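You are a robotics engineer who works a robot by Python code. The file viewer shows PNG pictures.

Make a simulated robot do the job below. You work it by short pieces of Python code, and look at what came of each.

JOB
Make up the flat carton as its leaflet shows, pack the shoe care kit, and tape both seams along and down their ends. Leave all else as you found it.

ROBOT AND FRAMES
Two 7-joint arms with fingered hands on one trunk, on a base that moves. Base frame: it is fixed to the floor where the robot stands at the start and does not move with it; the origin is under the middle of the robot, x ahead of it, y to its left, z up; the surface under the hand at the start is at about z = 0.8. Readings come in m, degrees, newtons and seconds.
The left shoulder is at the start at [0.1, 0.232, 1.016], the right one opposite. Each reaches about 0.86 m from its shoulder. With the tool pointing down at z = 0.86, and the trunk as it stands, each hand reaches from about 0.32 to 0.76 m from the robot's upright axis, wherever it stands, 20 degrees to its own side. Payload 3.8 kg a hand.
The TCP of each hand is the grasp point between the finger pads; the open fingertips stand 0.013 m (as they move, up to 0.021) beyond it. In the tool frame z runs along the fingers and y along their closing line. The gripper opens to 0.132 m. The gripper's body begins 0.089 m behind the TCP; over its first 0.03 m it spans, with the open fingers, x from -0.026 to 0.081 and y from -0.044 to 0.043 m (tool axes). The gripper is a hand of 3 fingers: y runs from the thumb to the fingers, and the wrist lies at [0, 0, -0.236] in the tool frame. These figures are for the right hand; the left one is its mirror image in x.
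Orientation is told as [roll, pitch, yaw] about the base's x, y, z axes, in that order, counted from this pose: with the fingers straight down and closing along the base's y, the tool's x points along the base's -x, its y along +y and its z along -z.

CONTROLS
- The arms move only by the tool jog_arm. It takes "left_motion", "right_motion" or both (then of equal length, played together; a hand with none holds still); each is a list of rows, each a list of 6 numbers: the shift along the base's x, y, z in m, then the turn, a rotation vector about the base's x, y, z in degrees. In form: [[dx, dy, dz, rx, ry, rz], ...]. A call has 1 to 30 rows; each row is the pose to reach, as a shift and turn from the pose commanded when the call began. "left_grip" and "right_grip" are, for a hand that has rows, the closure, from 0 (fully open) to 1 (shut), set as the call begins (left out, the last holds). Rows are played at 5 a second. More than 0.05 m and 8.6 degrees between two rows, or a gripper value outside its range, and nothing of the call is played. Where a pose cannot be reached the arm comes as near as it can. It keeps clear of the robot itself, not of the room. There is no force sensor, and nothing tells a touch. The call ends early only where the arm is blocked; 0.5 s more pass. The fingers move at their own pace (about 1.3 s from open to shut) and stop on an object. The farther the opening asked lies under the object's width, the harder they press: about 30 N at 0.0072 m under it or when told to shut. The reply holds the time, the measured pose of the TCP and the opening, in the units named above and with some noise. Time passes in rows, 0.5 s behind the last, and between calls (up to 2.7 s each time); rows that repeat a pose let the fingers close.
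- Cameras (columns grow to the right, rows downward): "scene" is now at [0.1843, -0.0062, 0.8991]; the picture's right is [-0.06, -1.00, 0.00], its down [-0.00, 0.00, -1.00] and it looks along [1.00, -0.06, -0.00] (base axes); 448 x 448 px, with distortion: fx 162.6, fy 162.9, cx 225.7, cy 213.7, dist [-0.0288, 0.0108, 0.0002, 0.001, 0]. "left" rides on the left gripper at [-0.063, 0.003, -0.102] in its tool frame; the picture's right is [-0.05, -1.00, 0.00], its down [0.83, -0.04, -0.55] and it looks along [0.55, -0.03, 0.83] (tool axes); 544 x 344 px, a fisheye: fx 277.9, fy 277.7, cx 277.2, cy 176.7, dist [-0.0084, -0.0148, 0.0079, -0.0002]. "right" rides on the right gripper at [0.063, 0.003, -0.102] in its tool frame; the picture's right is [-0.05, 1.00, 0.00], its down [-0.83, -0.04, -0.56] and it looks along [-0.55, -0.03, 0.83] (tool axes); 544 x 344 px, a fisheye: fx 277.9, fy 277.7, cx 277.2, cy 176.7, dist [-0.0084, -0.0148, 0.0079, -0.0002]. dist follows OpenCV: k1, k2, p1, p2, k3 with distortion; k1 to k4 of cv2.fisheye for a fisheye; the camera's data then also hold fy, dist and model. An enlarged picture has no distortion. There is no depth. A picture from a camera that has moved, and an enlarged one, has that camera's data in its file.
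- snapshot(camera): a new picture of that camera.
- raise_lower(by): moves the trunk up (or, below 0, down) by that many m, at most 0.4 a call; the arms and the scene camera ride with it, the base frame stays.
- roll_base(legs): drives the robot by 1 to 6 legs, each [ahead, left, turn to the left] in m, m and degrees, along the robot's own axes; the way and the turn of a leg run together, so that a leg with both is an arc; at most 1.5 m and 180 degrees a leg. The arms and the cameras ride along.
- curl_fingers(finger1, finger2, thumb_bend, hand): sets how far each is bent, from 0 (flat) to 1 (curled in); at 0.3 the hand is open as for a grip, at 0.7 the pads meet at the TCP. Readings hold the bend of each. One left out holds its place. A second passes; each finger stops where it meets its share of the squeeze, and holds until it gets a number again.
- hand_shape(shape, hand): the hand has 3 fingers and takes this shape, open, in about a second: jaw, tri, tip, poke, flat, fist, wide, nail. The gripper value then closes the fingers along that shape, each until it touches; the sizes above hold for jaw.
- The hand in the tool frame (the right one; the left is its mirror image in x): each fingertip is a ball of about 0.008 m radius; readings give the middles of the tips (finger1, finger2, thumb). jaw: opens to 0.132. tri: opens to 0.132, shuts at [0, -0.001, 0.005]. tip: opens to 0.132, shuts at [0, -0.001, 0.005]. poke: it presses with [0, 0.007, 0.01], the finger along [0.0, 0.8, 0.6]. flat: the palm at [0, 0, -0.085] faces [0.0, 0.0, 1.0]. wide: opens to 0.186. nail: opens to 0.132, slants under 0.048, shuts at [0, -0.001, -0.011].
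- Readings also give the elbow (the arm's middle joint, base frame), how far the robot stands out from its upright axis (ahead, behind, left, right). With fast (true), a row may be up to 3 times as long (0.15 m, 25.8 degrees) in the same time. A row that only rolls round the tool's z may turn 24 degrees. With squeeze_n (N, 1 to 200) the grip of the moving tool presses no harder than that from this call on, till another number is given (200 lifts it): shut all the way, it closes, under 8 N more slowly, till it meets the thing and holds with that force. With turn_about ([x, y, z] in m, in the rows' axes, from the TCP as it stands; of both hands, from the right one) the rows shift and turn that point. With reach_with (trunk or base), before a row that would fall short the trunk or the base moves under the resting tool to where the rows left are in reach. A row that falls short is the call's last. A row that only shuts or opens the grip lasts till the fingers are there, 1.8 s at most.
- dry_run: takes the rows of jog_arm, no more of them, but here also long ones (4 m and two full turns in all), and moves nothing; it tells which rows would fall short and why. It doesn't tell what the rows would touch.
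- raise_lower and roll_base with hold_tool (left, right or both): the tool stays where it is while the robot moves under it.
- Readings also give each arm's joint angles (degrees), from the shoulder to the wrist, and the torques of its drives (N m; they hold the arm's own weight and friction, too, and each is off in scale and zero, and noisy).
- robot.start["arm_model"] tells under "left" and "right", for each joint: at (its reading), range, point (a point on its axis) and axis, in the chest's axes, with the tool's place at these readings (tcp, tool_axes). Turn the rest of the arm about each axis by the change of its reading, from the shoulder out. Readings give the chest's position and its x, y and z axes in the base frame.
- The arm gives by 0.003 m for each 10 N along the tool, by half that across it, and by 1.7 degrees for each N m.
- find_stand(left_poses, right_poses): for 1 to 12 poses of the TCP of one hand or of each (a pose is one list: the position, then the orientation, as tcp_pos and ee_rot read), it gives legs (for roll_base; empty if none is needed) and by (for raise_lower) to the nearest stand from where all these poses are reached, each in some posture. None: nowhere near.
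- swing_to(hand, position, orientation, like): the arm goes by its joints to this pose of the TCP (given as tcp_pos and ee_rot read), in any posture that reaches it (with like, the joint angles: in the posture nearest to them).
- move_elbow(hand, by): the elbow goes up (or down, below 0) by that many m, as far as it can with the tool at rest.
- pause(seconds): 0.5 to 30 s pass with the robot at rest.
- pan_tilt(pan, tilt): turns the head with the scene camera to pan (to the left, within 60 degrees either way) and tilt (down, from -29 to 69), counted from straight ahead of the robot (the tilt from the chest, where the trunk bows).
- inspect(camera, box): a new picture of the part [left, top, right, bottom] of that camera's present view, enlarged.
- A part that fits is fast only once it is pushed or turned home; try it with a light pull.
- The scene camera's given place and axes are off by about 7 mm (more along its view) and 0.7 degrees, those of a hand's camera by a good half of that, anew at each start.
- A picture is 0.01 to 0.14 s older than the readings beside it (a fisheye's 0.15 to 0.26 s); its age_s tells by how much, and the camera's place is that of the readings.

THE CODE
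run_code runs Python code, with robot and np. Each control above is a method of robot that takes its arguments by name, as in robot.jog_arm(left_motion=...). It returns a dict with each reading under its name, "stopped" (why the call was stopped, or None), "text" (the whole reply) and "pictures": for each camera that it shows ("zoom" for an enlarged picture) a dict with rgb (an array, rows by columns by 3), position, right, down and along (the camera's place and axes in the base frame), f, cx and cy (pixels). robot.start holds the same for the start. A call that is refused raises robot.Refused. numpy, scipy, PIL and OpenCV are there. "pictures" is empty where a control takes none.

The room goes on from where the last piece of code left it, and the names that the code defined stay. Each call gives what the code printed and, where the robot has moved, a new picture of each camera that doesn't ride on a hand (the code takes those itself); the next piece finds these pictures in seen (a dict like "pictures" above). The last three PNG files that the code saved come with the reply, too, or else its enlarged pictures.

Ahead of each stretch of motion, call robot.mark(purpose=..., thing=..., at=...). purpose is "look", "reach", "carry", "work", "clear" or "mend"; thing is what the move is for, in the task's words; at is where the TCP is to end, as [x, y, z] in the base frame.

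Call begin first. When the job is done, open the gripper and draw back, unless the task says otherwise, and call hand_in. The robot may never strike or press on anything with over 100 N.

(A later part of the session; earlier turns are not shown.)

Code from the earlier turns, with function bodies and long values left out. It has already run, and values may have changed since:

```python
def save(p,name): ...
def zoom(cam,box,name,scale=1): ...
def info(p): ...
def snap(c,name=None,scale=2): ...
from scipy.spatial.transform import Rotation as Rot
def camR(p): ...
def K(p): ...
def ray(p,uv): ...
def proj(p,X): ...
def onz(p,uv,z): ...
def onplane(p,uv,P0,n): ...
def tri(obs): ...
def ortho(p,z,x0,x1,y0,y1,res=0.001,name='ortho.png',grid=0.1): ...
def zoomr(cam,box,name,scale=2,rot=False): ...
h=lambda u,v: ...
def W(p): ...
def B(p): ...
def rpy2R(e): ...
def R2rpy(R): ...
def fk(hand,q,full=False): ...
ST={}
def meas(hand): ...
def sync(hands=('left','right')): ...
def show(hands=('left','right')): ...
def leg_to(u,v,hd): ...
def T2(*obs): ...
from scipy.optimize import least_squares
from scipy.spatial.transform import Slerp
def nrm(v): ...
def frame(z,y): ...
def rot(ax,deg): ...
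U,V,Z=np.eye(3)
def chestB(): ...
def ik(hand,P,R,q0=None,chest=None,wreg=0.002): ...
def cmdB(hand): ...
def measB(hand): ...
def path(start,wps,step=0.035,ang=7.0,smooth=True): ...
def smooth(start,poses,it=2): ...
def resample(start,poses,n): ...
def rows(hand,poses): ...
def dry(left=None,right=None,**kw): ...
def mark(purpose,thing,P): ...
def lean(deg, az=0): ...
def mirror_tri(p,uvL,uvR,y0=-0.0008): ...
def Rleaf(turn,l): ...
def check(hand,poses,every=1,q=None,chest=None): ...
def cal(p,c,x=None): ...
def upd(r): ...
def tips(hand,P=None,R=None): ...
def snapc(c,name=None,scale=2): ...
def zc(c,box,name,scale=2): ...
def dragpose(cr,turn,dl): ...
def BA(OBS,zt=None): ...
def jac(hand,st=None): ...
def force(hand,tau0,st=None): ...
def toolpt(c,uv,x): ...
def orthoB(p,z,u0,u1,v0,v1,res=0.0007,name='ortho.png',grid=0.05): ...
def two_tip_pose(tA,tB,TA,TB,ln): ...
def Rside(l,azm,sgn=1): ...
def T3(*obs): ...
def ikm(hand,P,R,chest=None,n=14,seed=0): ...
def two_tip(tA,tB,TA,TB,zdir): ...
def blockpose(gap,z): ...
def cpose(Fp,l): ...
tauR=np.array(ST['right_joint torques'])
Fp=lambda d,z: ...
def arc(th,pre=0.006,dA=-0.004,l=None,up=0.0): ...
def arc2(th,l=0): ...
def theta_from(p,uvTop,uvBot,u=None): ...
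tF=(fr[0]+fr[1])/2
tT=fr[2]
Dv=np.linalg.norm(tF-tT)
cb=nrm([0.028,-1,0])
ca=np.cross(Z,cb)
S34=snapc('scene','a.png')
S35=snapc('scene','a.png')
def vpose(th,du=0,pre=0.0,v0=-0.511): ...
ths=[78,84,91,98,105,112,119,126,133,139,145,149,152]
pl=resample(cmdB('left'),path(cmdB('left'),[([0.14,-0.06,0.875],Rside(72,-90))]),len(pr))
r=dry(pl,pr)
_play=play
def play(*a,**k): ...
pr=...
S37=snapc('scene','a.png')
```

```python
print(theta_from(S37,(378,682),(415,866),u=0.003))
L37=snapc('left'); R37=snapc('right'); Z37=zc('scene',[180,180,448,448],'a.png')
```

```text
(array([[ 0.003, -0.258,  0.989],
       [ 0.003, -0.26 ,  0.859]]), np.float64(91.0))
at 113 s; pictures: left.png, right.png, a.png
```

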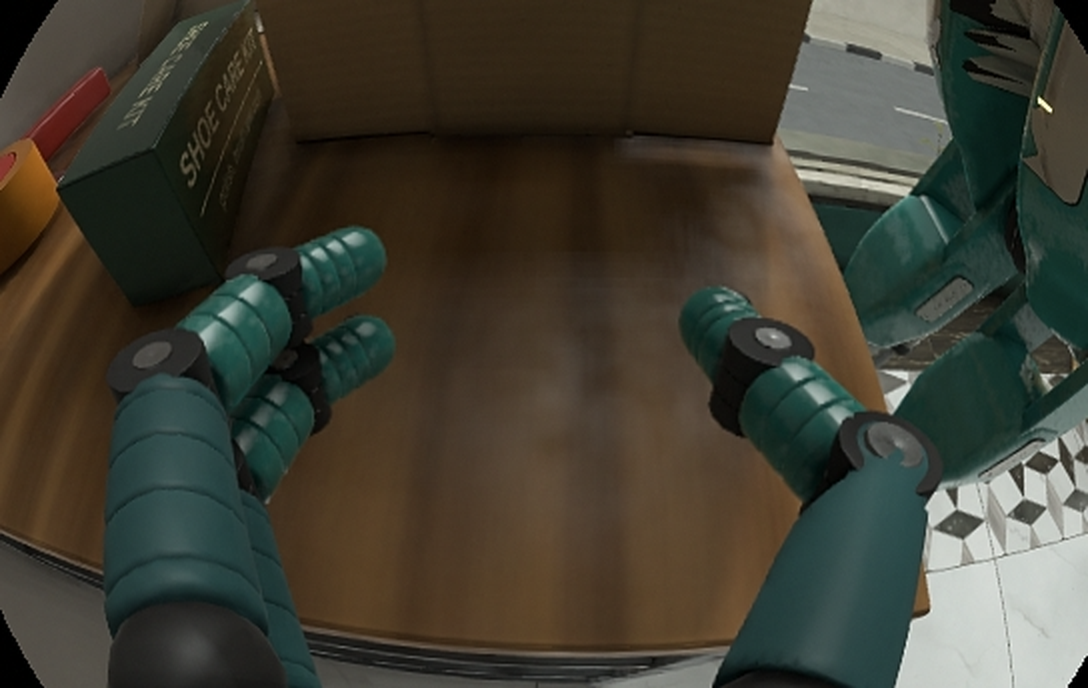

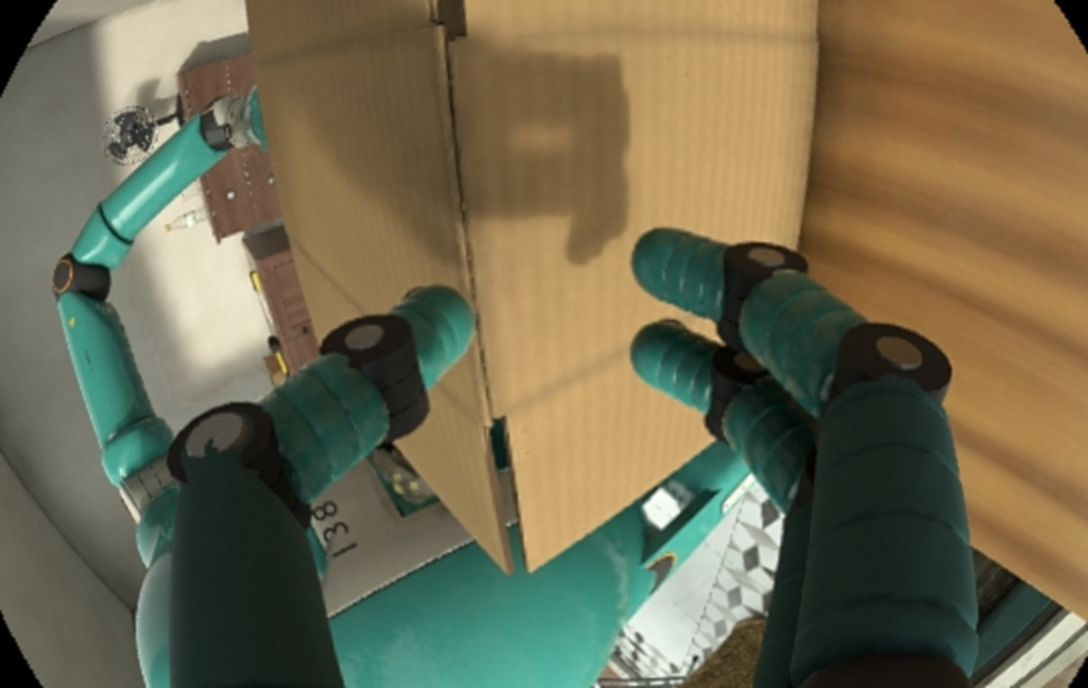

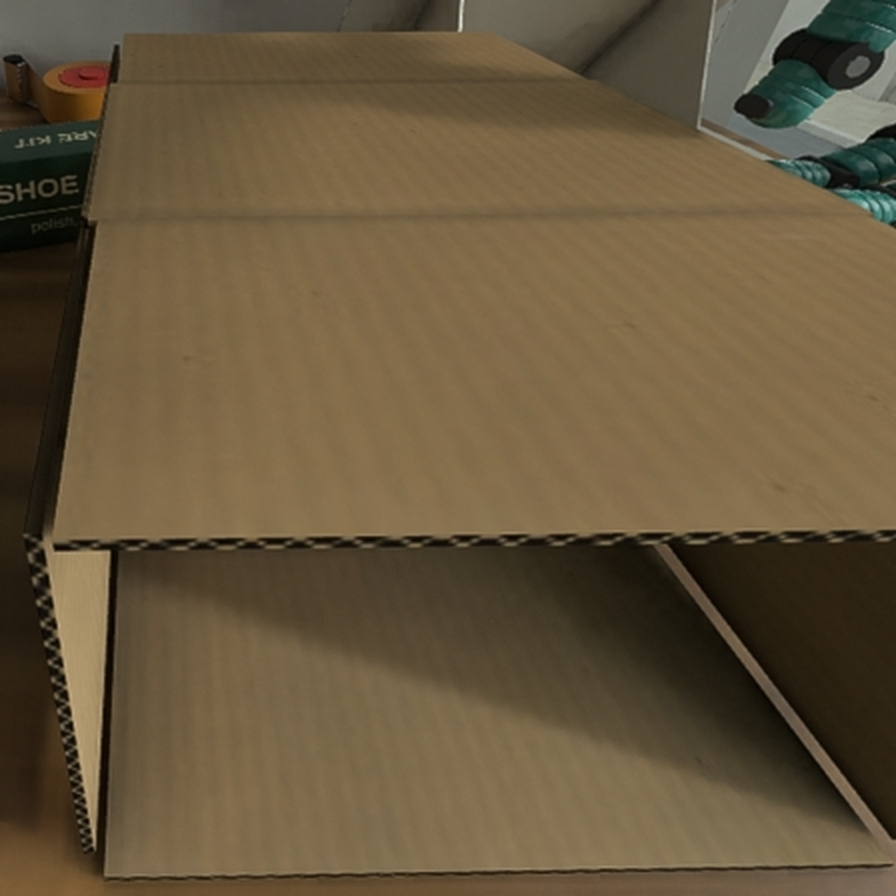

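```python
DM=dict(L=0.248,W=0.176,Hl=0.1113,Hs=0.1053,fl=0.086,fs=0.085,g=0.005)
def cpt(kind,a,b,e,D=None,fa=None,inner=False):
    """kind 'l': long wall at Y=a*W/2, end b (X sign); kind 's': short wall at X=a*L/2, side b (Y sign); e: +-1 crease, +-2 flap tip"""
    D=D or DM; s=np.sign(e); fa=fa or {}
    al=np.radians(fa.get((kind,a,int(s)),0.0)); f=(D['fl'] if kind=='l' else D['fs']) if abs(e)==2 else 0; Hh=(D['Hl'] if kind=='l' else D['Hs'])/2
    off=0 if inner else 0.003
    n=-0.003+(off*np.cos(al) if abs(e)==2 else off)-f*np.sin(al); z=s*(Hh+f*np.cos(al)+(off*np.sin(al) if abs(e)==2 else 0))
    g=D['g'] if abs(e)==2 else 0.002
    return np.array([b*(D['L']/2-g),a*(D['W']/2+n),z]) if kind=='l' else np.array([a*(D['L']/2+n),b*(D['W']/2-g),z])
def cworld(pose,p):
    c,R,sh=pose; p=np.array(p,float).copy(); s=np.radians(sh); p[0]+=p[1]*np.sin(s); p[1]*=np.cos(s); return c+R@p
def fitcarton(obs,pose0,free_dims=(),fa0=None,free_fa=(),planar=True,verbose=True):
    fa0=dict(fa0 or {})
    def unpack(x):
        D=dict(DM); 
        for i,k in enumerate(free_dims): D[k]=x[7+i]
        fa=dict(fa0)
        for i,k in enumerate(free_fa): fa[k]=x[7+len(free_dims)+i]
        return (x[:3],Rot.from_rotvec(x[3:6]).as_matrix()@pose0[1],x[6]),D,fa
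    def f(x):
        pose,D,fa=unpack(x); r=[]
        for p,uv,key in obs:
            X=W(cworld(pose,cpt(*key[:4],D=D,fa=fa,inner=len(key)>4))); d=ray(p,h(*uv))[0]; v=X-p['position']; r+=list((v-d*(v@d))/0.0015)
        if planar: r+=[x[3]/0.003,x[4]/0.003,(x[2]-pose0[0][2])/(0.002 if planar is True else planar)]
        r+=[(x[6]-pose0[2])/5]+[(x[7+len(free_dims)+i]-fa0.get(k,0))/60 for i,k in enumerate(free_fa)]
        return np.array(r)
    s=least_squares(f,np.r_[pose0[0],0,0,0,pose0[2],[DM[k] for k in free_dims],[fa0.get(k,0) for k in free_fa]],loss='soft_l1',x_scale='jac')
    pose,D,fa=unpack(s.x); e=np.linalg.norm(f(s.x)[:3*len(obs)].reshape(-1,3),axis=1)*1.5
    if verbose: print('c',pose[0].round(4),'rot',np.degrees(s.x[3:6]).round(1),'X',pose[1][:,0].round(3),'shear',round(pose[2],1),{k:round(D[k],4) for k in free_dims},{k:round(v) for k,v in fa.items()},'res mm',e.round(1))
    return pose,D,fa
obs=[(Z37,(53,541),('l',1,1,-2)),(Z37,(91,220),('l',1,1,-1)),(Z37,(110,84),('l',1,1,1)),(Z37,(124,33),('l',1,1,2)),(Z37,(492,32),('l',1,-1,2)),(Z37,(585,79),('l',1,-1,1)),
(Z37,(24,535),('s',1,1,-2)),(Z37,(84,853),('s',1,-1,-2)),(Z37,(105,877),('l',-1,1,-2,1)),
(R37,(441,26),('l',1,-1,1)),(R37,(489,425),('l',1,-1,-1)),(R37,(510,573),('l',1,-1,-2)),(R37,(455,39),('s',-1,1,1)),(R37,(495,418),('s',-1,1,-1)),(R37,(528,572),('s',-1,1,-2)),(R37,(818,40),('s',-1,-1,1)),
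(L37,(299,141),('s',1,-1,2)),(L37,(775,143),('s',1,-1,-2)),(L37,(630,131),('s',1,-1,-1)),(L37,(433,132),('s',1,-1,1))]
pose,D,fa=fitcarton(obs,(np.array([0.145,-0.38,0.888]),np.c_[V,Z,U],2),free_dims=('L','W','Hl','Hs','fl','fs','g'),planar=0.01)
```

```text
c [ 0.1532 -0.3767  0.8891] rot [ 0.1 -0.   0.7] X [-0.013  1.     0.002] shear 0.8 {'L': np.float64(0.2484), 'W': np.float64(0.1734), 'Hl': np.float64(0.1135), 'Hs': np.float64(0.1071), 'fl': np.float64(0.086), 'fs': np.float64(0.0852), 'g': np.float64(0.0052)} {} res mm [0.3 1.3 0.2 1.2 1.4 5.2 0.6 1.4 0.3 1.2 0.7 1.2 1.4 0.4 0.8 0.9 2.3 0.3
 1.8 1.4]
at 113 s; pictures: none, as the robot has not moved
```

```python
DM.update(L=0.248,W=0.175,Hl=0.113,Hs=0.107,fl=0.086,fs=0.085,g=0.005)
c0,Rc0,_=pose; eX=nrm([-0.012,1,0]); eU=np.cross(eX,Z)
def clasp(c,Rq,gap,tl=0,yl=None,yr=None):
    out=[]
    for sg_,y in((1,yl),(-1,yr)):
        R=frame(-sg_*eX,y); out.append((c+Rq@(sg_*eX*(0.124+0.016+gap)),Rq@R))
    return out
for yl,yr in((eU,-Z),):
  for ang in(90,-90):
    seq=[clasp(c0+[0,0.18*t,0.07*min(1,2*t)],rot(eX,ang*t),0,yl=yl,yr=yr) for t in np.linspace(0,1,7)]
    print(ang); check('left',[s[0] for s in seq],3); check('right',[s[1] for s in seq],3)
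```

```text
90
0 [ 0.151 -0.237  0.889] {'q': array([  78.,   50., -121.,   89., -131.,  -60.,  -73.]), 'ep': 0.0, 'er': 0.0, 'elb': array([0.05, 0.13, 1.14]), 'wr': array([ 0.15, -0.  ,  0.89])}
3 [ 0.151 -0.147  0.959] {'q': array([  92.,   62., -136.,   96., -131.,  -71.,  -24.]), 'ep': 0.0, 'er': 0.0, 'elb': array([0.03, 0.17, 1.22]), 'wr': array([0.15, 0.09, 0.96])}
6 [ 0.151 -0.057  0.959] {'q': array([  94.,   64., -147.,   86., -133.,  -86.,   23.]), 'ep': 0.0, 'er': 0.0, 'elb': array([0.01, 0.18, 1.23]), 'wr': array([0.15, 0.18, 0.96])}
0 [ 0.155 -0.517  0.889] {'q': array([ 30.,  60., -45.,  70., 164., -81.,  63.]), 'ep': 0.0, 'er': 0.0, 'elb': array([-0.11, -0.77,  1.03]), 'wr': array([ 0.16, -0.75,  0.89])}
3 [ 0.155 -0.427  0.959] {'q': array([ 32.,  63., -44.,  92., 164., -62., 118.]), 'ep': 0.0, 'er': 0.0, 'elb': array([-0.1 , -0.78,  1.05]), 'wr': array([ 0.16, -0.66,  0.96])}
6 [ 0.155 -0.337  0.959] {'q': array([ 40.,  58., -53.,  98., 164., -48., 162.]), 'ep': 0.0, 'er': 0.0, 'elb': array([-0.07, -0.75,  1.04]), 'wr': array([ 0.16, -0.57,  0.96])}
-90
0 [ 0.151 -0.237  0.889] {'q': array([  78.,   50., -121.,   89., -131.,  -60.,  -73.]), 'ep': 0.0, 'er': 0.0, 'elb': array([0.05, 0.13, 1.14]), 'wr': array([ 0.15, -0.  ,  0.89])}
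3 [ 0.151 -0.147  0.959] {'q': array([  81.,   68., -117.,   96., -144.,  -63., -105.]), 'ep': 0.0, 'er': 0.0, 'elb': array([-0.01,  0.2 ,  1.19]), 'wr': array([0.15, 0.09, 0.96])}
6 [ 0.151 -0.057  0.959] {'q': array([  73.,   75., -111.,   87., -154.,  -75., -142.]), 'ep': 0.0, 'er': 0.0, 'elb': array([-0.04,  0.23,  1.18]), 'wr': array([0.15, 0.18, 0.96])}
0 [ 0.155 -0.517  0.889] {'q': array([ 30.,  60., -45.,  70., 164., -81.,  63.]), 'ep': 0.0, 'er': 0.0, 'elb': array([-0.11, -0.77,  1.03]), 'wr': array([ 0.16, -0.75,  0.89])}
3 [ 0.155 -0.427  0.959] {'q': array([ 27.,  58., -33.,  92., 154., -65.,  35.]), 'ep': 0.0, 'er': 0.0, 'elb': array([-0.11, -0.77,  1.02]), 'wr': array([ 0.16, -0.66,  0.96])}
6 [ 0.155 -0.337  0.959] {'q': array([ 27.,  45., -30.,  97., 138., -57.,   2.]), 'ep': 0.0, 'er': 0.0, 'elb': array([-0.1 , -0.72,  0.97]), 'wr': array([ 0.16, -0.57,  0.96])}
at 113 s; pictures: none, as the robot has not moved
```

```python
def clasp(c,Rq,gap):
    return [(c+Rq@(s*eX*(0.124+0.016+gap)),Rq@frame(-s*eX,-Z)) for s in(1,-1)]
g1=clasp(c0,np.eye(3),0.035); g2=clasp(c0,np.eye(3),0.005)
pl=smooth(cmdB('left'),path(cmdB('left'),[(g1[0][0]+[0,0.01,0.003],g1[0][1]),g2[0]+(0.015,)],ang=7.5),1)
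Rm=Slerp([0,1],Rot.from_matrix([cmdB('right')[1],g1[1][1]]))(0.3).as_matrix()
pr=smooth(cmdB('right'),path(cmdB('right'),[([0.152,-0.555,0.95],Rm,0.015),(g1[1][0],g1[1][1],0.015),g2[1]+(0.012,)]),1)
n=max(len(pl),len(pr)); pl=resample(cmdB('left'),pl,n); pr=resample(cmdB('right'),pr,n)
seq=[clasp(c0+[0.015*t,0.167*t,0.09*min(1,2*t)],rot(eX,-90*t),0) for t in np.linspace(0,1,7)]
r=dry(pl+[s[0] for s in seq],pr+[s[1] for s in seq])
if 'every row is in reach' in r['text']:
    mark('reach','opened carton, its two short walls',pr[-1][0])
    play(pl,pr,lg=0.45,rg=0.45); print(tips('left').round(4),tips('right').round(4),ST['stands out'])
    tauL=np.array(ST['left_joint torques']); tauR=np.array(ST['right_joint torques'])
    L38=snapc('left'); R38=snapc('right')
```

```text
every row is in reach
left fingertips at the last pose, as now bent (base frame): [[0.542, 0.138, 0.99], [0.542, 0.138, 0.966], [0.459, 0.128, 0.978]]
right fingertips at the last pose, as now bent (base frame): [[0.566, -0.129, 0.99], [0.565, -0.128, 0.966], [0.515, -0.137, 0.978]]
t 117.1 stopped: None | base uv [-0.247 -0.274] hd 0.2 chest [-0.267 -0.276  1.184]
  left P [ 0.1506 -0.2324  0.8876] z [ 0.01 -1.    0.  ] y [ 0.01 -0.   -1.  ] w 0.0716 bend [0.48, 0.48, 0.48] q [80.2, 48.3, -125.7, 88.0, -128.1, -63.2, 15.7] elb [0.05 0.12 1.14] ('err', array([-0.0008, -0.0007, -0.0015]))
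  right P [ 0.1542 -0.5197  0.889 ] z [-0.02  1.   -0.01] y [ 0.   -0.01 -1.  ] w 0.0714 bend [0.48, 0.48, 0.48] q [26.4, 55.9, -34.4, 68.6, 155.5, -84.1, 68.5] elb [-0.12 -0.76  1.01] ('err', array([-0.0008,  0.002 , -0.0001]))
[[ 0.1628 -0.2377  0.8439]
 [ 0.1389 -0.2375  0.8432]
 [ 0.1505 -0.2365  0.9328]] [[ 0.1658 -0.515   0.8457]
 [ 0.1428 -0.5142  0.8457]
 [ 0.154  -0.5153  0.9343]] [0.489, 0.28, 0.476, 0.563]
at 117 s; pictures: scene, left.png, right.png
```

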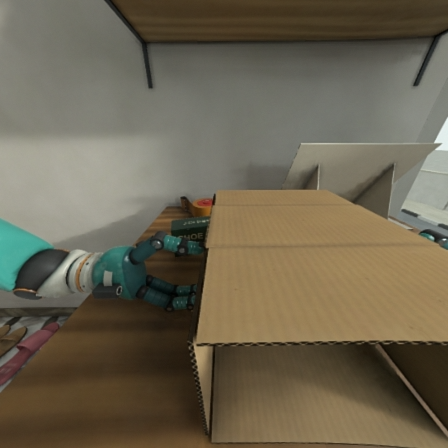

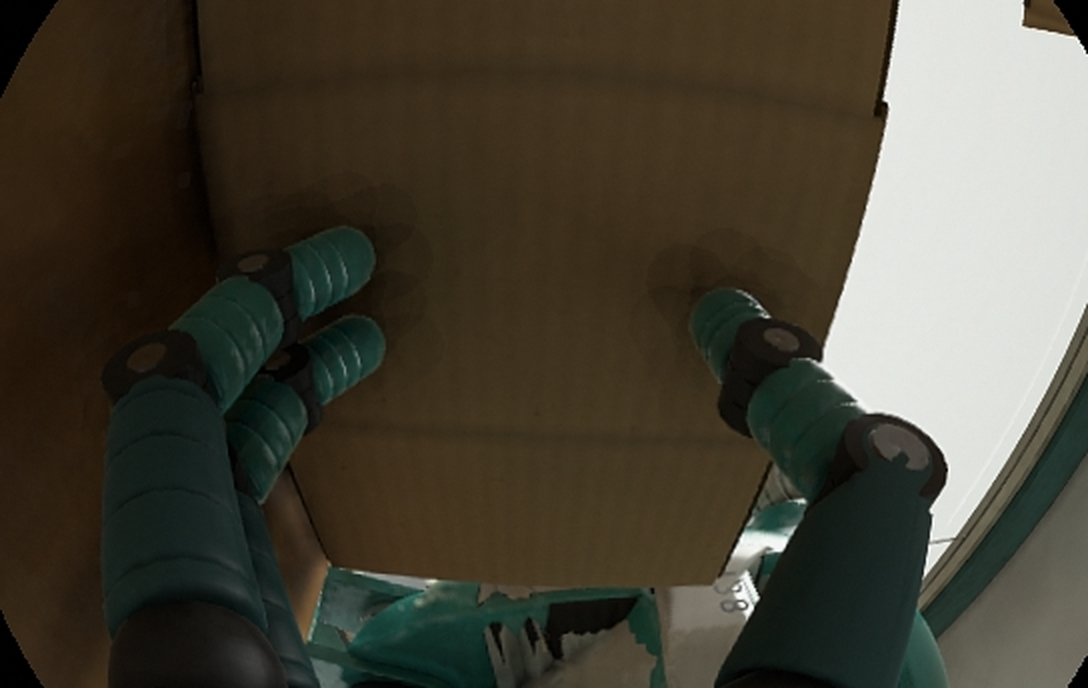

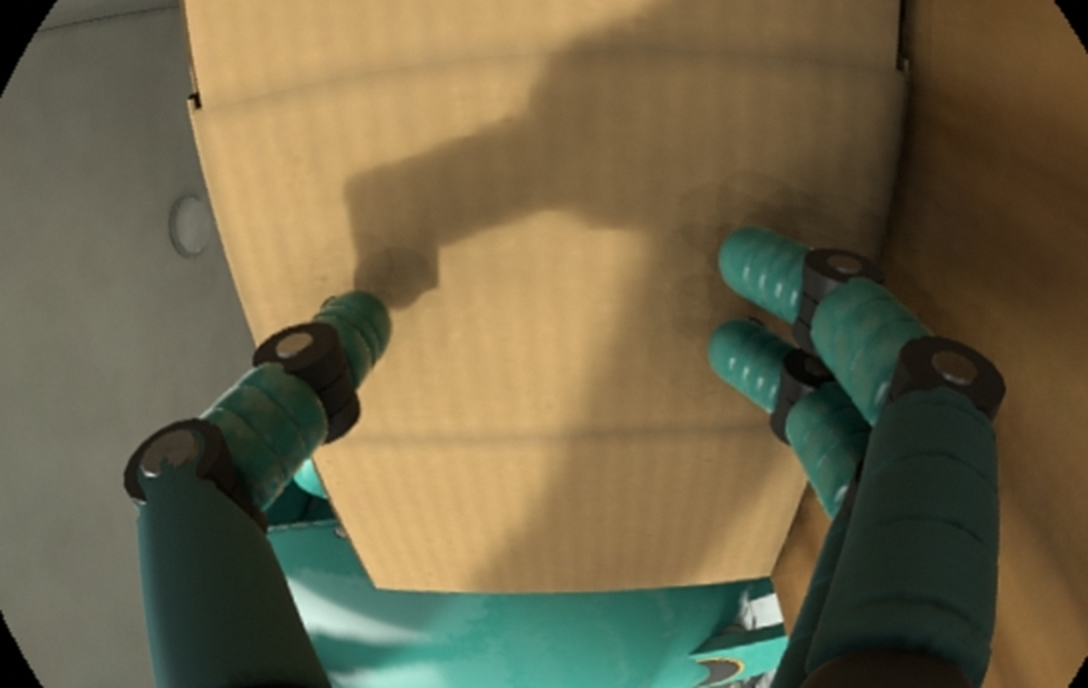

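```python
sq=[clasp(c0,np.eye(3),g) for g in(0.001,-0.002,-0.004)]
mark('reach','opened carton, its two short walls',sq[-1][1][0])
play([s[0] for s in sq],[s[1] for s in sq]); print(tips('left').round(4),tips('right').round(4),force('left',tauL),force('right',tauR))
```

```text
t 118.2 stopped: None | base uv [-0.247 -0.274] hd 0.2 chest [-0.266 -0.276  1.184]
  left P [ 0.1493 -0.239   0.8891] z [ 0.01 -1.   -0.  ] y [ 0.  0. -1.] w 0.0716 bend [0.48, 0.48, 0.48] q [80.6, 48.1, -125.4, 88.8, -127.6, -61.8, 15.3] elb [0.05 0.12 1.14] ('err', array([-0.0023,  0.0017, -0.    ]))
  right P [ 0.1545 -0.5141  0.8892] z [-0.02  1.   -0.01] y [ 0.   -0.01 -1.  ] w 0.0716 bend [0.48, 0.48, 0.48] q [24.9, 53.3, -29.1, 69.4, 150.5, -84.3, 71.8] elb [-0.12 -0.76  1.  ] ('err', array([-0.0003, -0.0014,  0.0001]))
[[ 0.1614 -0.244   0.8453]
 [ 0.1375 -0.2438  0.8446]
 [ 0.1492 -0.2434  0.9343]] [[ 0.1662 -0.5097  0.8459]
 [ 0.1426 -0.5096  0.8451]
 [ 0.1543 -0.5094  0.9344]] [ 0.5  4.5 -1.2 -0.2 -0.  -0. ] [ 0.5 -8.2  0.  -0.  -0.   0.3]
at 118 s; pictures: scene
```

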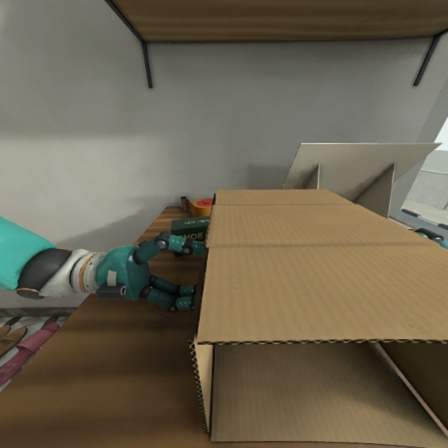

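```python
c1=np.array([0.165,-0.21,0.9425])
def ease(t): t=np.clip(t,0,1); return t*t*(3-2*t)
seq=[]
N=24
for i in range(1,N+1):
    t=i/N
    z=np.interp(t,[0,0.12,0.3,0.5,0.75,0.9,1],[0,0.015,0.07,0.098,0.09,0.075,0.066])
    s=ease((t-0.1)/0.9); a=-90*ease((t-0.12)/0.83)
    c=c0+[(c1-c0)[0]*ease(t*2),(c1-c0)[1]*s,z]
    seq.append(clasp(c,rot(Z,-0.7*s)@rot(eX,a),-0.0058))
    low=c[2]-0.1425*abs(np.sin(np.radians(a)))-0.0875*abs(np.cos(np.radians(a))); assert low>0.801,(i,low)
r=dry([s[0] for s in seq],[s[1] for s in seq])
if 'every row is in reach' in r['text']:
    mark('carry','opened carton, stood on end',seq[-1][1][0])
    play([s[0] for s in seq],[s[1] for s in seq]); print(tips('left').round(4),tips('right').round(4))
    L39=snapc('left'); R39=snapc('right')
```

```text
every row is in reach
left fingertips at the last pose, as now bent (base frame): [[0.544, 0.132, 0.966], [0.544, 0.132, 0.942], [0.455, 0.122, 0.954]]
right fingertips at the last pose, as now bent (base frame): [[0.579, -0.122, 0.966], [0.579, -0.122, 0.942], [0.491, -0.134, 0.954]]
t 123.5 stopped: None | base uv [-0.247 -0.274] hd 0.2 chest [-0.265 -0.276  1.184]
  left P [ 0.1634 -0.0708  0.9525] z [ 0.01 -1.   -0.01] y [1.   0.01 0.01] w 0.0723 bend [0.48, 0.48, 0.48] q [76.3, 71.1, -115.1, 84.6, -151.0, -74.6, -53.7] elb [-0.02  0.22  1.18] ('err', array([-0.0016,  0.005 , -0.0026]))
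  right P [ 0.1668 -0.3472  0.9531] z [ 0.01  1.   -0.01] y [ 1.   -0.01  0.  ] w 0.0719 bend [0.48, 0.48, 0.48] q [22.4, 30.9, -12.3, 94.2, 119.2, -70.1, 12.2] elb [-0.12 -0.67  0.92] ('err', array([ 0.0018, -0.003 , -0.002 ]))
[[ 0.2072 -0.0759  0.9646]
 [ 0.2079 -0.0753  0.9407]
 [ 0.1183 -0.0753  0.9523]] [[ 0.2113 -0.3425  0.965 ]
 [ 0.2109 -0.3425  0.9412]
 [ 0.1215 -0.3426  0.953 ]]
at 123 s; pictures: scene, left.png, right.png
```

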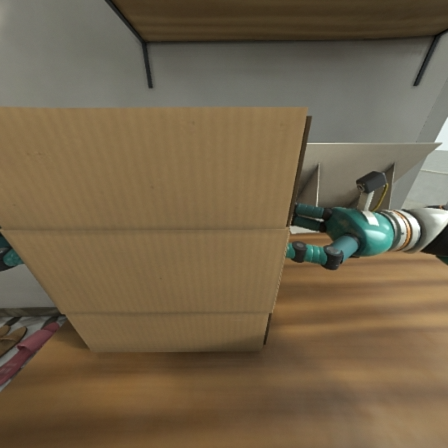

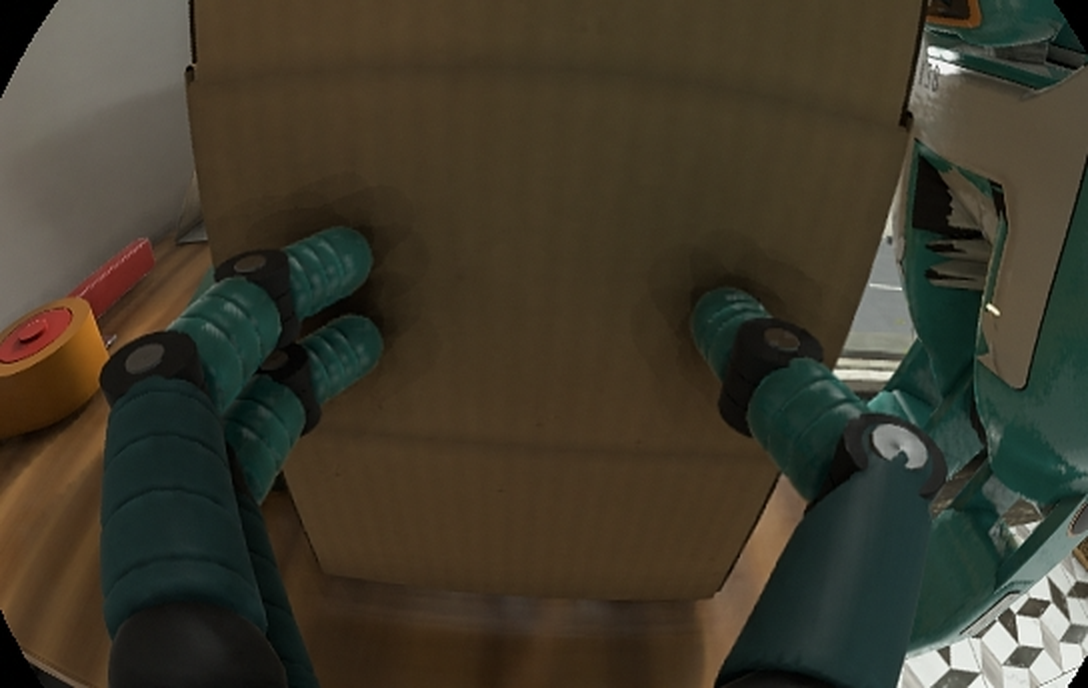

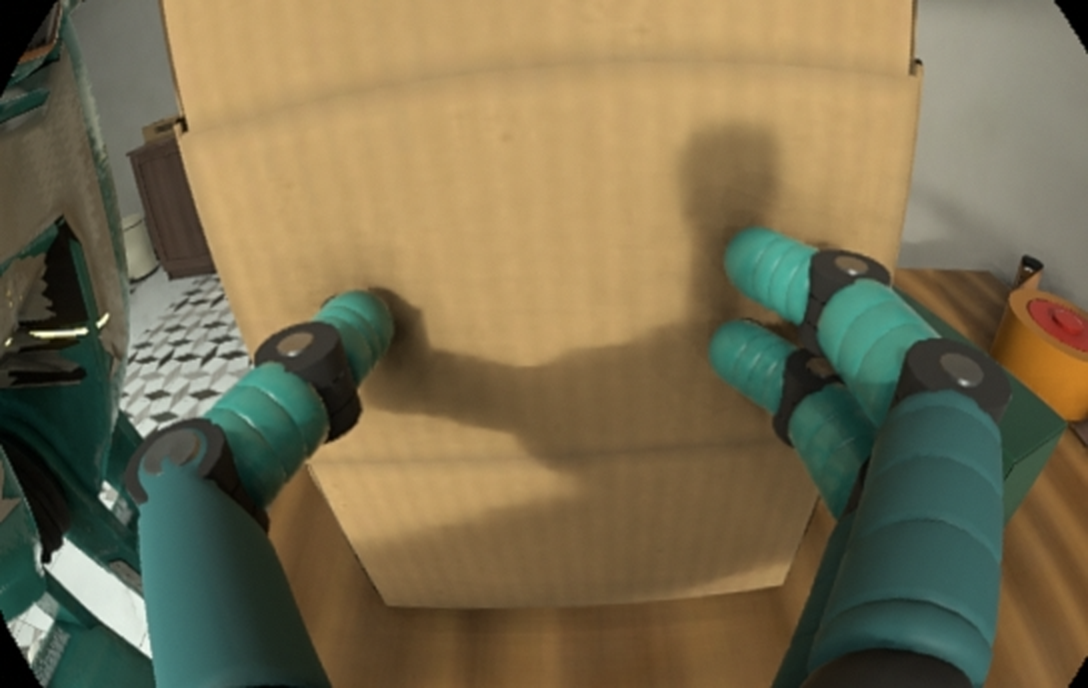

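```python
S39=cal(seen['scene'],'scene')
obs=[(L39,(188,69),('s',1,-1,1)),(L39,(912,118),('s',1,1,1)),(L39,(324,572),('s',1,-1,-2)),(L39,(720,596),('s',1,1,-2)),
(R39,(176,127),('s',-1,1,1)),(R39,(921,64),('s',-1,-1,1)),(R39,(385,603),('s',-1,1,-2)),(R39,(783,585),('s',-1,-1,-2)),
(S39,(614,214),('l',1,-1,2)),(S39,(577,458),('l',1,-1,1)),(S39,(526,702),('l',1,-1,-2)),(S39,(184,702),('l',1,1,-2))]
RS=np.c_[V,-U,Z]
pose,D,fa=fitcarton(obs,(np.array([0.165,-0.21,0.953]),RS,0),planar=False)
```

```text
c [ 0.1663 -0.2081  0.9546] rot [ 0.  -1.4  0.8] X [-0.014  1.     0.   ] shear 1.5 {} {} res mm [1.2 0.3 1.8 1.8 1.9 3.3 0.7 1.7 1.3 2.5 1.8 0.2]
at 123 s; pictures: none, as the robot has not moved
```

```python
cl=c0+[(c1-c0)[0],(c1-c0)[1],0.066]; Rq=rot(Z,-0.7)@rot(eX,-90)
dn=[clasp(cl+[0,0,dz],rot(V,a)@Rq,g) for dz,a,g in((-0.005,0.8,-0.0058),(-0.009,1.4,-0.0058),(-0.0115,1.4,-0.0058),(-0.0125,1.4,-0.004),(-0.0125,1.4,0.003),(-0.011,1.4,0.015))]
mark('carry','opened carton, stood on end',dn[3][1][0])
play([s[0] for s in dn],[s[1] for s in dn])
cc=np.array([0.166,-0.208,0.9425]); eX=nrm([-0.014,1,0]); eU=np.cross(eX,Z)
TP={'left':np.array([[-0.012,0.018,0.005],[0.012,0.018,0.005],[0,-0.02,0.004]]),'right':np.array([[0.012,0.018,0.005],[-0.012,0.018,0.005],[0,-0.02,0.004]])}
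def shortpose(hand,al,rho=0.062,gap=0.0,ln=25,hz=None):
    s=1 if hand=='left' else -1; inw=-s*eX; a=np.radians(al)
    Hh=cc+s*eX*0.121+Z*0.0535; 
    if hz: Hh[2]=hz
    d=inw*np.sin(a)+Z*np.cos(a); n=-inw*np.cos(a)+Z*np.sin(a)
    R=frame(inw*np.sin(np.radians(ln))-Z*np.cos(np.radians(ln)),eU); t=TP[hand]@R.T
    w=np.exp(-(t@n)/0.002); w/=w.sum(); tc=w@t
    P=Hh+d*rho-tc; P=P+n*(0.003+0.009+gap-np.min((P+t-Hh)@n)); return (P,R)
pp={}
for hd,s in(('left',1),('right',-1)):
    P1,R1=shortpose(hd,0,gap=0.012); P0,R0_=cmdB(hd)
    pp[hd]=smooth(cmdB(hd),path(cmdB(hd),[((P0+P1)/2+s*eX*0.015,Slerp([0,1],Rot.from_matrix([R0_,R1]))(0.5).as_matrix()),(P1,R1)],ang=7),1)
    check(hd,pp[hd]+[shortpose(hd,a) for a in(45,90,135)],4)
r=dry(pp['left']+[shortpose('left',a) for a in(45,90,135)],pp['right']+[shortpose('right',a) for a in(45,90,135)])
if 'every row is in reach' in r['text']:
    mark('reach','short bottom flaps',pp['right'][-1][0])
    play(pp['left'],pp['right'],lg=0.84,rg=0.84); print(tips('left').round(4),tips('right').round(4),ST['left_fingertips'])
    tauL=np.array(ST['left_joint torques']); tauR=np.array(ST['right_joint torques'])
    L40=snapc('left'); R40=snapc('right')
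```

```text
t 125.2 stopped: None | base uv [-0.247 -0.274] hd 0.2 chest [-0.266 -0.276  1.184]
  left P [ 0.1631 -0.0566  0.9418] z [-0.   -1.   -0.01] y [ 1.    0.   -0.02] w 0.0723 bend [0.48, 0.48, 0.48] q [74.4, 70.3, -115.1, 80.7, -151.4, -78.1, -52.6] elb [-0.02  0.21  1.17] ('err', array([-0.002 , -0.0016, -0.0023]))
  right P [ 0.168  -0.3649  0.9461] z [ 0.01  1.   -0.  ] y [ 1.   -0.01 -0.02] w 0.0736 bend [0.48, 0.48, 0.48] q [21.9, 31.8, -11.2, 91.6, 121.0, -72.8, 11.2] elb [-0.12 -0.68  0.92] ('err', array([0.003 , 0.0001, 0.002 ]))
0 [ 0.163 -0.052  0.955] {'q': array([  80.,   75., -117.,   86., -155.,  -72.,  -49.]), 'ep': 0.0, 'er': 0.0, 'elb': array([-0.03,  0.22,  1.2 ]), 'wr': array([0.16, 0.18, 0.98])}
4 [ 0.155 -0.039  1.001] {'q': array([ 118.,   79., -147.,  100., -164.,  -56.,  -38.]), 'ep': 0.0059, 'er': 2.6, 'elb': array([-0.05,  0.21,  1.32]), 'wr': array([0.16, 0.16, 1.12])}
5 [ 0.153 -0.04   1.012] {'q': array([ 119.,   78., -147.,  100., -164.,  -55.,  -36.]), 'ep': 0.0184, 'er': 8.0, 'elb': array([-0.05,  0.2 ,  1.33]), 'wr': array([0.16, 0.15, 1.12])}
6 [ 0.152 -0.043  1.023] {'q': array([ 121.,   77., -147.,  101., -164.,  -53.,  -35.]), 'ep': 0.0307, 'er': 13.3, 'elb': array([-0.05,  0.2 ,  1.33]), 'wr': array([0.17, 0.14, 1.13])}
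7 [ 0.15  -0.045  1.035] {'q': array([ 122.,   76., -147.,  101., -164.,  -51.,  -33.]), 'ep': 0.043, 'er': 18.6, 'elb': array([-0.04,  0.19,  1.34]), 'wr': array([0.17, 0.13, 1.14])}
8 [ 0.148 -0.048  1.046] {'q': array([ 124.,   74., -147.,  102., -164.,  -49.,  -31.]), 'ep': 0.0554, 'er': 23.8, 'elb': array([-0.04,  0.18,  1.35]), 'wr': array([0.18, 0.12, 1.15])}
9 [ 0.146 -0.05   1.057] {'q': array([ 126.,   73., -147.,  102., -164.,  -47.,  -29.]), 'ep': 0.0677, 'er': 28.9, 'elb': array([-0.04,  0.18,  1.36]), 'wr': array([0.18, 0.1 , 1.16])}
10 [ 0.149 -0.11   1.049] {'q': array([ 133.,   66., -147.,  114., -164.,  -30.,  -23.]), 'ep': 0.0576, 'er': 21.1, 'elb': array([-0.03,  0.14,  1.39]), 'wr': array([0.16, 0.01, 1.18])}
11 [ 0.149 -0.157  1.018] {'q': array([ 137.,   56., -147.,  119., -164.,  -20.,  -16.]), 'ep': 0.038, 'er': 13.1, 'elb': array([-0.01,  0.09,  1.41]), 'wr': array([ 0.14, -0.05,  1.19])}
12 [ 0.147 -0.148  0.97 ] {'q': array([ 131.,   56., -147.,  120., -164.,  -14.,  -21.]), 'ep': 0.0291, 'er': 11.1, 'elb': array([0.01, 0.1 , 1.39]), 'wr': array([ 0.13, -0.04,  1.15])}
0 [ 0.164 -0.368  0.955] {'q': array([ 23.,  36., -12.,  97., 118., -71.,  18.]), 'ep': 0.0, 'er': 0.0, 'elb': array([-0.12, -0.69,  0.94]), 'wr': array([ 0.16, -0.6 ,  0.98])}
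4 [ 0.158 -0.379  1.001] {'q': array([ 36.,  51., -18., 111., 105., -73.,  44.]), 'ep': 0.0, 'er': 0.0, 'elb': array([-0.07, -0.74,  1.02]), 'wr': array([ 0.16, -0.58,  1.13])}
8 [ 0.152 -0.369  1.046] {'q': array([ 61.,  53., -29., 115.,  97., -89.,  67.]), 'ep': 0.0, 'er': 0.0, 'elb': array([ 0.01, -0.72,  1.11]), 'wr': array([ 0.15, -0.49,  1.25])}
12 [ 0.149 -0.268  0.97 ] {'q': array([ 67.,  38., -46., 110.,  81., -87.,  77.]), 'ep': 0.0, 'er': 0.0, 'elb': array([ 0.06, -0.63,  1.09]), 'wr': array([ 0.15, -0.37,  1.18])}
left hand would fall short: row 5, 6, 7, 8, 9, 10, 11, 12, 13 (row 5: joint 3, 5 at its end (1 is at the shoulder); short by 0.006 m and 3.0 degrees; another posture of the arm reaches the last pose; with reach_with the robot looks for a place from which the rows are in reach)
left fingertips at the last pose, as now bent (base frame): [[0.537, 0.05, 0.97], [0.535, 0.072, 0.96], [0.447, 0.049, 0.966]]
right fingertips at the last pose, as now bent (base frame): [[0.552, -0.04, 0.97], [0.556, -0.061, 0.96], [0.464, -0.064, 0.966]]
at 125 s; pictures: scene
```

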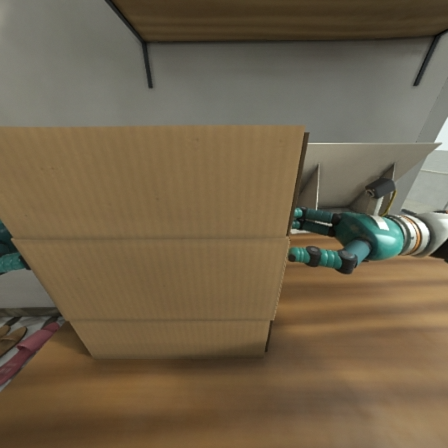

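```python
P1,R1=shortpose('left',0,gap=0.012); P0,R0_=cmdB('left'); best=None
for via in ([([0.20,-0.02,0.98],Rside(65,-50)),([0.19,-0.02,1.03],Rside(38,-55))],
            [([0.22,-0.02,0.96],Rside(70,-40)),([0.20,-0.02,1.02],Rside(35,-45))],
            [([0.20,-0.02,0.93],Rside(55,-60)),([0.19,-0.02,1.0],Rside(30,-60))],
            [([0.24,-0.02,0.93],Rside(60,-30)),([0.20,-0.02,1.0],Rside(30,-45))]):
    ps=smooth(cmdB('left'),path(cmdB('left'),via+[(P1,R1)],ang=7.5),1)
    r=robot.dry_run(left_motion=rows('left',ps+[shortpose('left',a) for a in(45,90,135)])); print(len(ps),r['text'][:170])
    if best is None and 'every row is in reach' in r['text']: best=ps
for s in ikm('left',P1,R1)[:4]: print(s)
```

```text
16 left hand would fall short: row 9, 10, 11, 12, 13, 14, 15, 16, 17, 18, 19 (row 9: joint 3, 5 at its end (1 is at the shoulder); short by 0.006 m and 3.0 degrees; another 
20 every row is in reach
left fingertips at the last pose, as now bent (base frame): [[0.537, 0.05, 0.97], [0.535, 0.072, 0.96], [0.447, 0.049, 0.966]]
15 left hand would fall short: row 9, 10, 11, 12, 13, 14, 15, 16, 17, 18 (row 9: joint 3, 5 at its end (1 is at the shoulder); short by 0.015 m and 5.0 degrees; another post
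20 every row is in reach
left fingertips at the last pose, as now bent (base frame): [[0.537, 0.05, 0.97], [0.535, 0.072, 0.96], [0.447, 0.049, 0.966]]
{'q': array([ 78.,  86., -59., 114., 119., -75.,  46.]), 'ep': 0.0, 'er': 0.0, 'elb': array([-0.08,  0.25,  1.25]), 'wr': array([0.14, 0.05, 1.27]), 'm': 30.0}
{'q': array([ 58.,  77., -31., 113., 110., -88.,  52.]), 'ep': 0.0, 'er': 0.0, 'elb': array([-0.06,  0.24,  1.18]), 'wr': array([0.14, 0.05, 1.27]), 'm': 27.0}
{'q': array([ 57.,  76., -29., 113., 110., -89.,  52.]), 'ep': 0.0, 'er': 0.0, 'elb': array([-0.06,  0.24,  1.17]), 'wr': array([0.14, 0.05, 1.27]), 'm': 26.0}
{'q': array([ 56.,  74., -26., 113., 108., -91.,  53.]), 'ep': 0.0, 'er': 0.0, 'elb': array([-0.06,  0.24,  1.17]), 'wr': array([0.14, 0.05, 1.27]), 'm': 24.0}
at 125 s; pictures: scene
```

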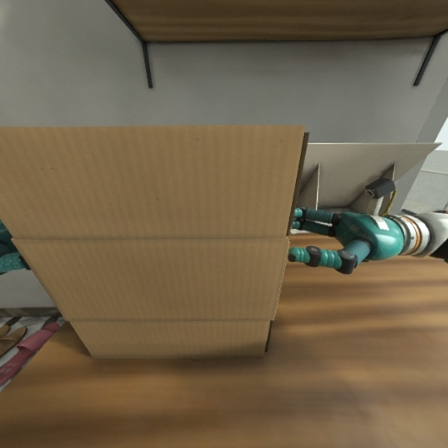

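```python
pl=best; pr=resample(cmdB('right'),pp['right'],len(pl))
mark('reach','short bottom flaps',pr[-1][0])
play(pl,pr,lg=0.84,rg=0.84); print(tips('left').round(4),tips('right').round(4),ST['left_fingertips'])
tauL=np.array(ST['left_joint torques']); tauR=np.array(ST['right_joint torques'])
L40=snapc('left'); R40=snapc('right')
```

```text
t 131.2 stopped: None | base uv [-0.247 -0.274] hd 0.2 chest [-0.266 -0.276  1.183]
  left P [ 0.1458 -0.0533  1.056 ] z [ 0.01 -0.42 -0.91] y [1.   0.01 0.  ] w 0.0216 bend [0.64, 0.64, 0.63] q [119.6, 87.6, -111.0, 114.6, -49.7, 59.8, -144.7] elb [-0.09  0.22  1.34] ('err', array([-0.0001, -0.0031, -0.0015]))
  right P [ 0.1505 -0.3653  1.056 ] z [ 0.    0.42 -0.91] y [1.   0.01 0.01] w 0.021 bend [0.64, 0.64, 0.63] q [68.2, 53.1, -34.6, 114.4, 96.6, -93.1, 71.6] elb [ 0.03 -0.71  1.14] ('err', array([ 0.0002,  0.0009, -0.0015]))
[[ 0.1637 -0.0667  1.0559]
 [ 0.1638 -0.0446  1.0464]
 [ 0.126  -0.0557  1.0525]] [[ 0.1679 -0.3522  1.0557]
 [ 0.1683 -0.3742  1.0461]
 [ 0.1312 -0.364   1.0519]] [[-0.0123, 0.0177, 0.0059], [0.0118, 0.018, 0.0052], [-0.0005, -0.0199, 0.004]]
at 131 s; pictures: scene, left.png, right.png
```

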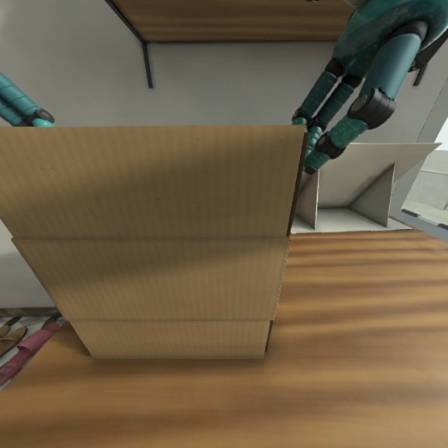

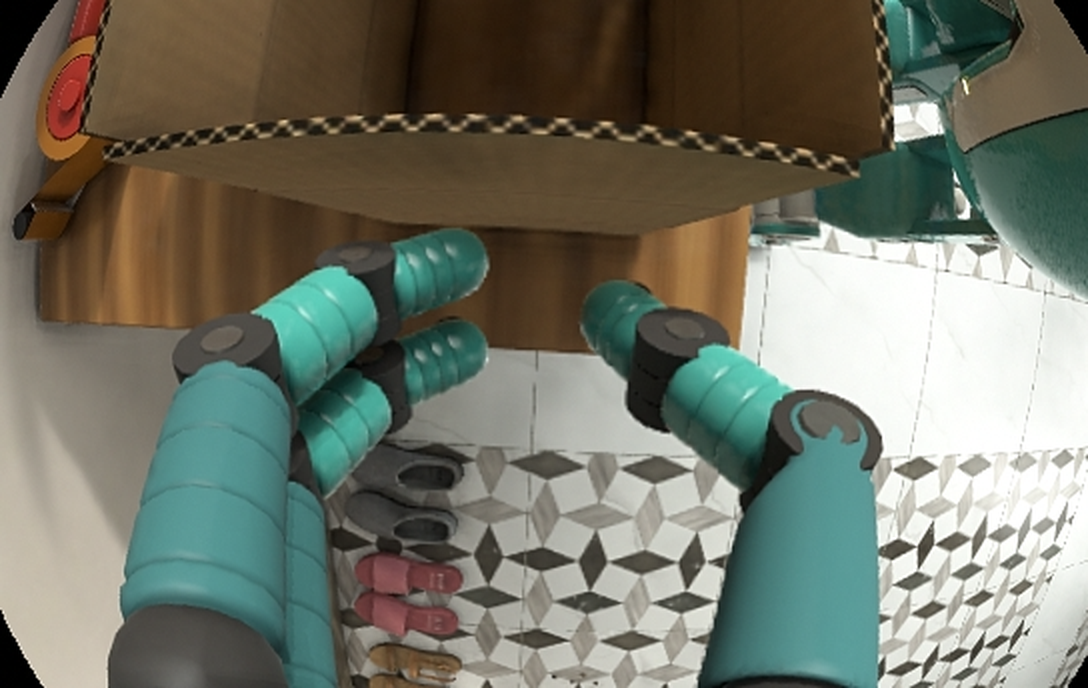

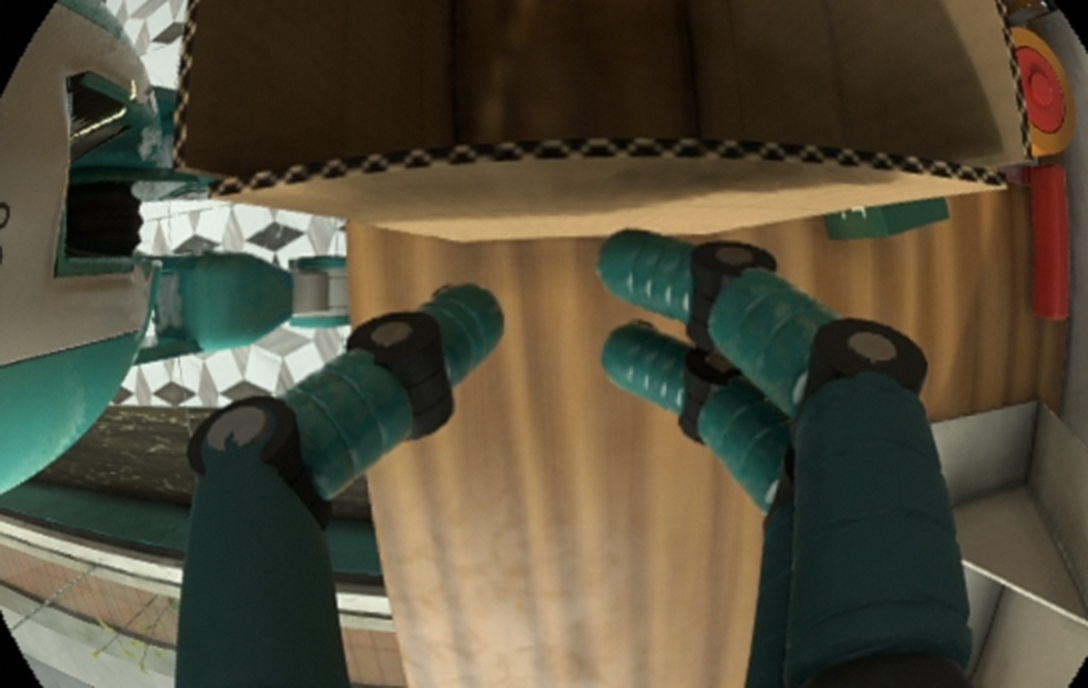

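```python
S40=cal(seen['scene'],'scene')
obs=[(L40,(103,162),('s',1,-1,2)),(L40,(860,177),('s',1,1,2)),(L40,(81,131),('l',-1,1,2)),(L40,(894,152),('l',1,1,2)),(L40,(638,235),('s',1,1,-2)),
(R40,(208,197),('s',-1,1,2)),(R40,(1008,188),('s',-1,-1,2)),(R40,(172,169),('l',1,-1,2)),(R40,(1036,160),('l',-1,-1,2)),(R40,(462,241),('s',-1,1,-2)),
(S40,(608,251),('l',1,-1,2)),(S40,(578,474),('l',1,-1,1)),(S40,(24,476),('l',1,1,1)),(S40,(528,717),('l',1,-1,-2)),(S40,(183,717),('l',1,1,-2))]
pose,D,fa=fitcarton(obs,(np.array([0.165,-0.21,0.9425]),RS,0),free_dims=('L','W'))
cc=pose[0].copy(); cc[2]=0.9425; eX=nrm(pose[1][:,0]*[1,1,0]); eU=np.cross(eX,Z)
def shortpose(hand,al,rho=0.062,gap=0.0,ln=25):
    s=1 if hand=='left' else -1; inw=-s*eX; a=np.radians(al)
    Hh=cc+s*eX*0.121+Z*0.0535
    d=inw*np.sin(a)+Z*np.cos(a); n=-inw*np.cos(a)+Z*np.sin(a)
    R=frame(inw*np.sin(np.radians(ln))-Z*np.cos(np.radians(ln)),eU); t=TP[hand]@R.T
    w=np.exp(-(t@n)/0.002); w/=w.sum(); tc=w@t; tc=tc-eU*(tc@eU)
    P=Hh+d*rho-tc; P=P+n*(0.003+0.009+gap-np.min((P+t-Hh)@n)); return (P,R)
als=[(0,0.006),(2,0),(12,0),(25,0),(39,0),(53,0),(67,0),(80,0),(90,0)]
pl=[shortpose('left',a,gap=g) for a,g in als]; pr=[shortpose('right',a,gap=g) for a,g in als]
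print(pl[0][0],pr[0][0]); r=dry(pl,pr)
if 'every row is in reach' in r['text']:
    mark('work','fold the short bottom flaps',pr[-1][0])
    play(pl,pr); print(tips('left').round(4),tips('right').round(4),force('left',tauL),force('right',tauR))
    L41=snapc('left'); R41=snapc('right')
```

```text
c [ 0.1656 -0.2111  0.9422] rot [0.1 0.  0.8] X [-0.014  1.     0.001] shear 1.2 {'L': np.float64(0.2458), 'W': np.float64(0.1756)} {} res mm [1.9 0.9 0.9 1.1 1.8 2.  1.  1.5 1.5 0.7 2.3 1.5 0.4 1.6 4.6]
[ 0.16347528 -0.0590973   1.05747492] [ 0.16777223 -0.3630445   1.05747492]
every row is in reach
left fingertips at the last pose, as now bent (base frame): [[0.53, 0.037, 1.017], [0.527, 0.059, 1.007], [0.491, 0.043, 1.013]]
right fingertips at the last pose, as now bent (base frame): [[0.543, -0.035, 1.017], [0.546, -0.057, 1.007], [0.508, -0.052, 1.013]]
t 133.5 stopped: None | base uv [-0.247 -0.274] hd 0.2 chest [-0.264 -0.277  1.183]
  left P [ 0.1637 -0.1617  1.0168] z [ 0.01 -0.42 -0.91] y [1.   0.01 0.  ] w 0.0215 bend [0.64, 0.65, 0.63] q [119.3, 69.1, -112.1, 114.1, -52.8, 45.8, -131.1] elb [-0.01  0.15  1.34] ('err', array([-0.0012, -0.0015, -0.0008]))
  right P [ 0.1675 -0.2626  1.0176] z [ 0.01  0.41 -0.91] y [1.   0.01 0.01] w 0.0207 bend [0.63, 0.65, 0.63] q [74.1, 37.6, -44.8, 106.0, 85.6, -89.1, 76.8] elb [ 0.07 -0.62  1.12] ('err', array([ 0.0011, -0.0006, -0.    ]))
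[[ 0.1825 -0.1749  1.0178]
 [ 0.1808 -0.1522  1.0079]
 [ 0.1439 -0.1641  1.0133]] [[ 0.1862 -0.2492  1.0177]
 [ 0.1842 -0.272   1.0097]
 [ 0.1482 -0.2612  1.0134]] [ 1.9 -1.7 -0.5  0.4  0.5 -0.2] [ 1.9 -4.5  1.6  0.5  0.4  0.1]
at 133 s; pictures: scene, left.png, right.png
```

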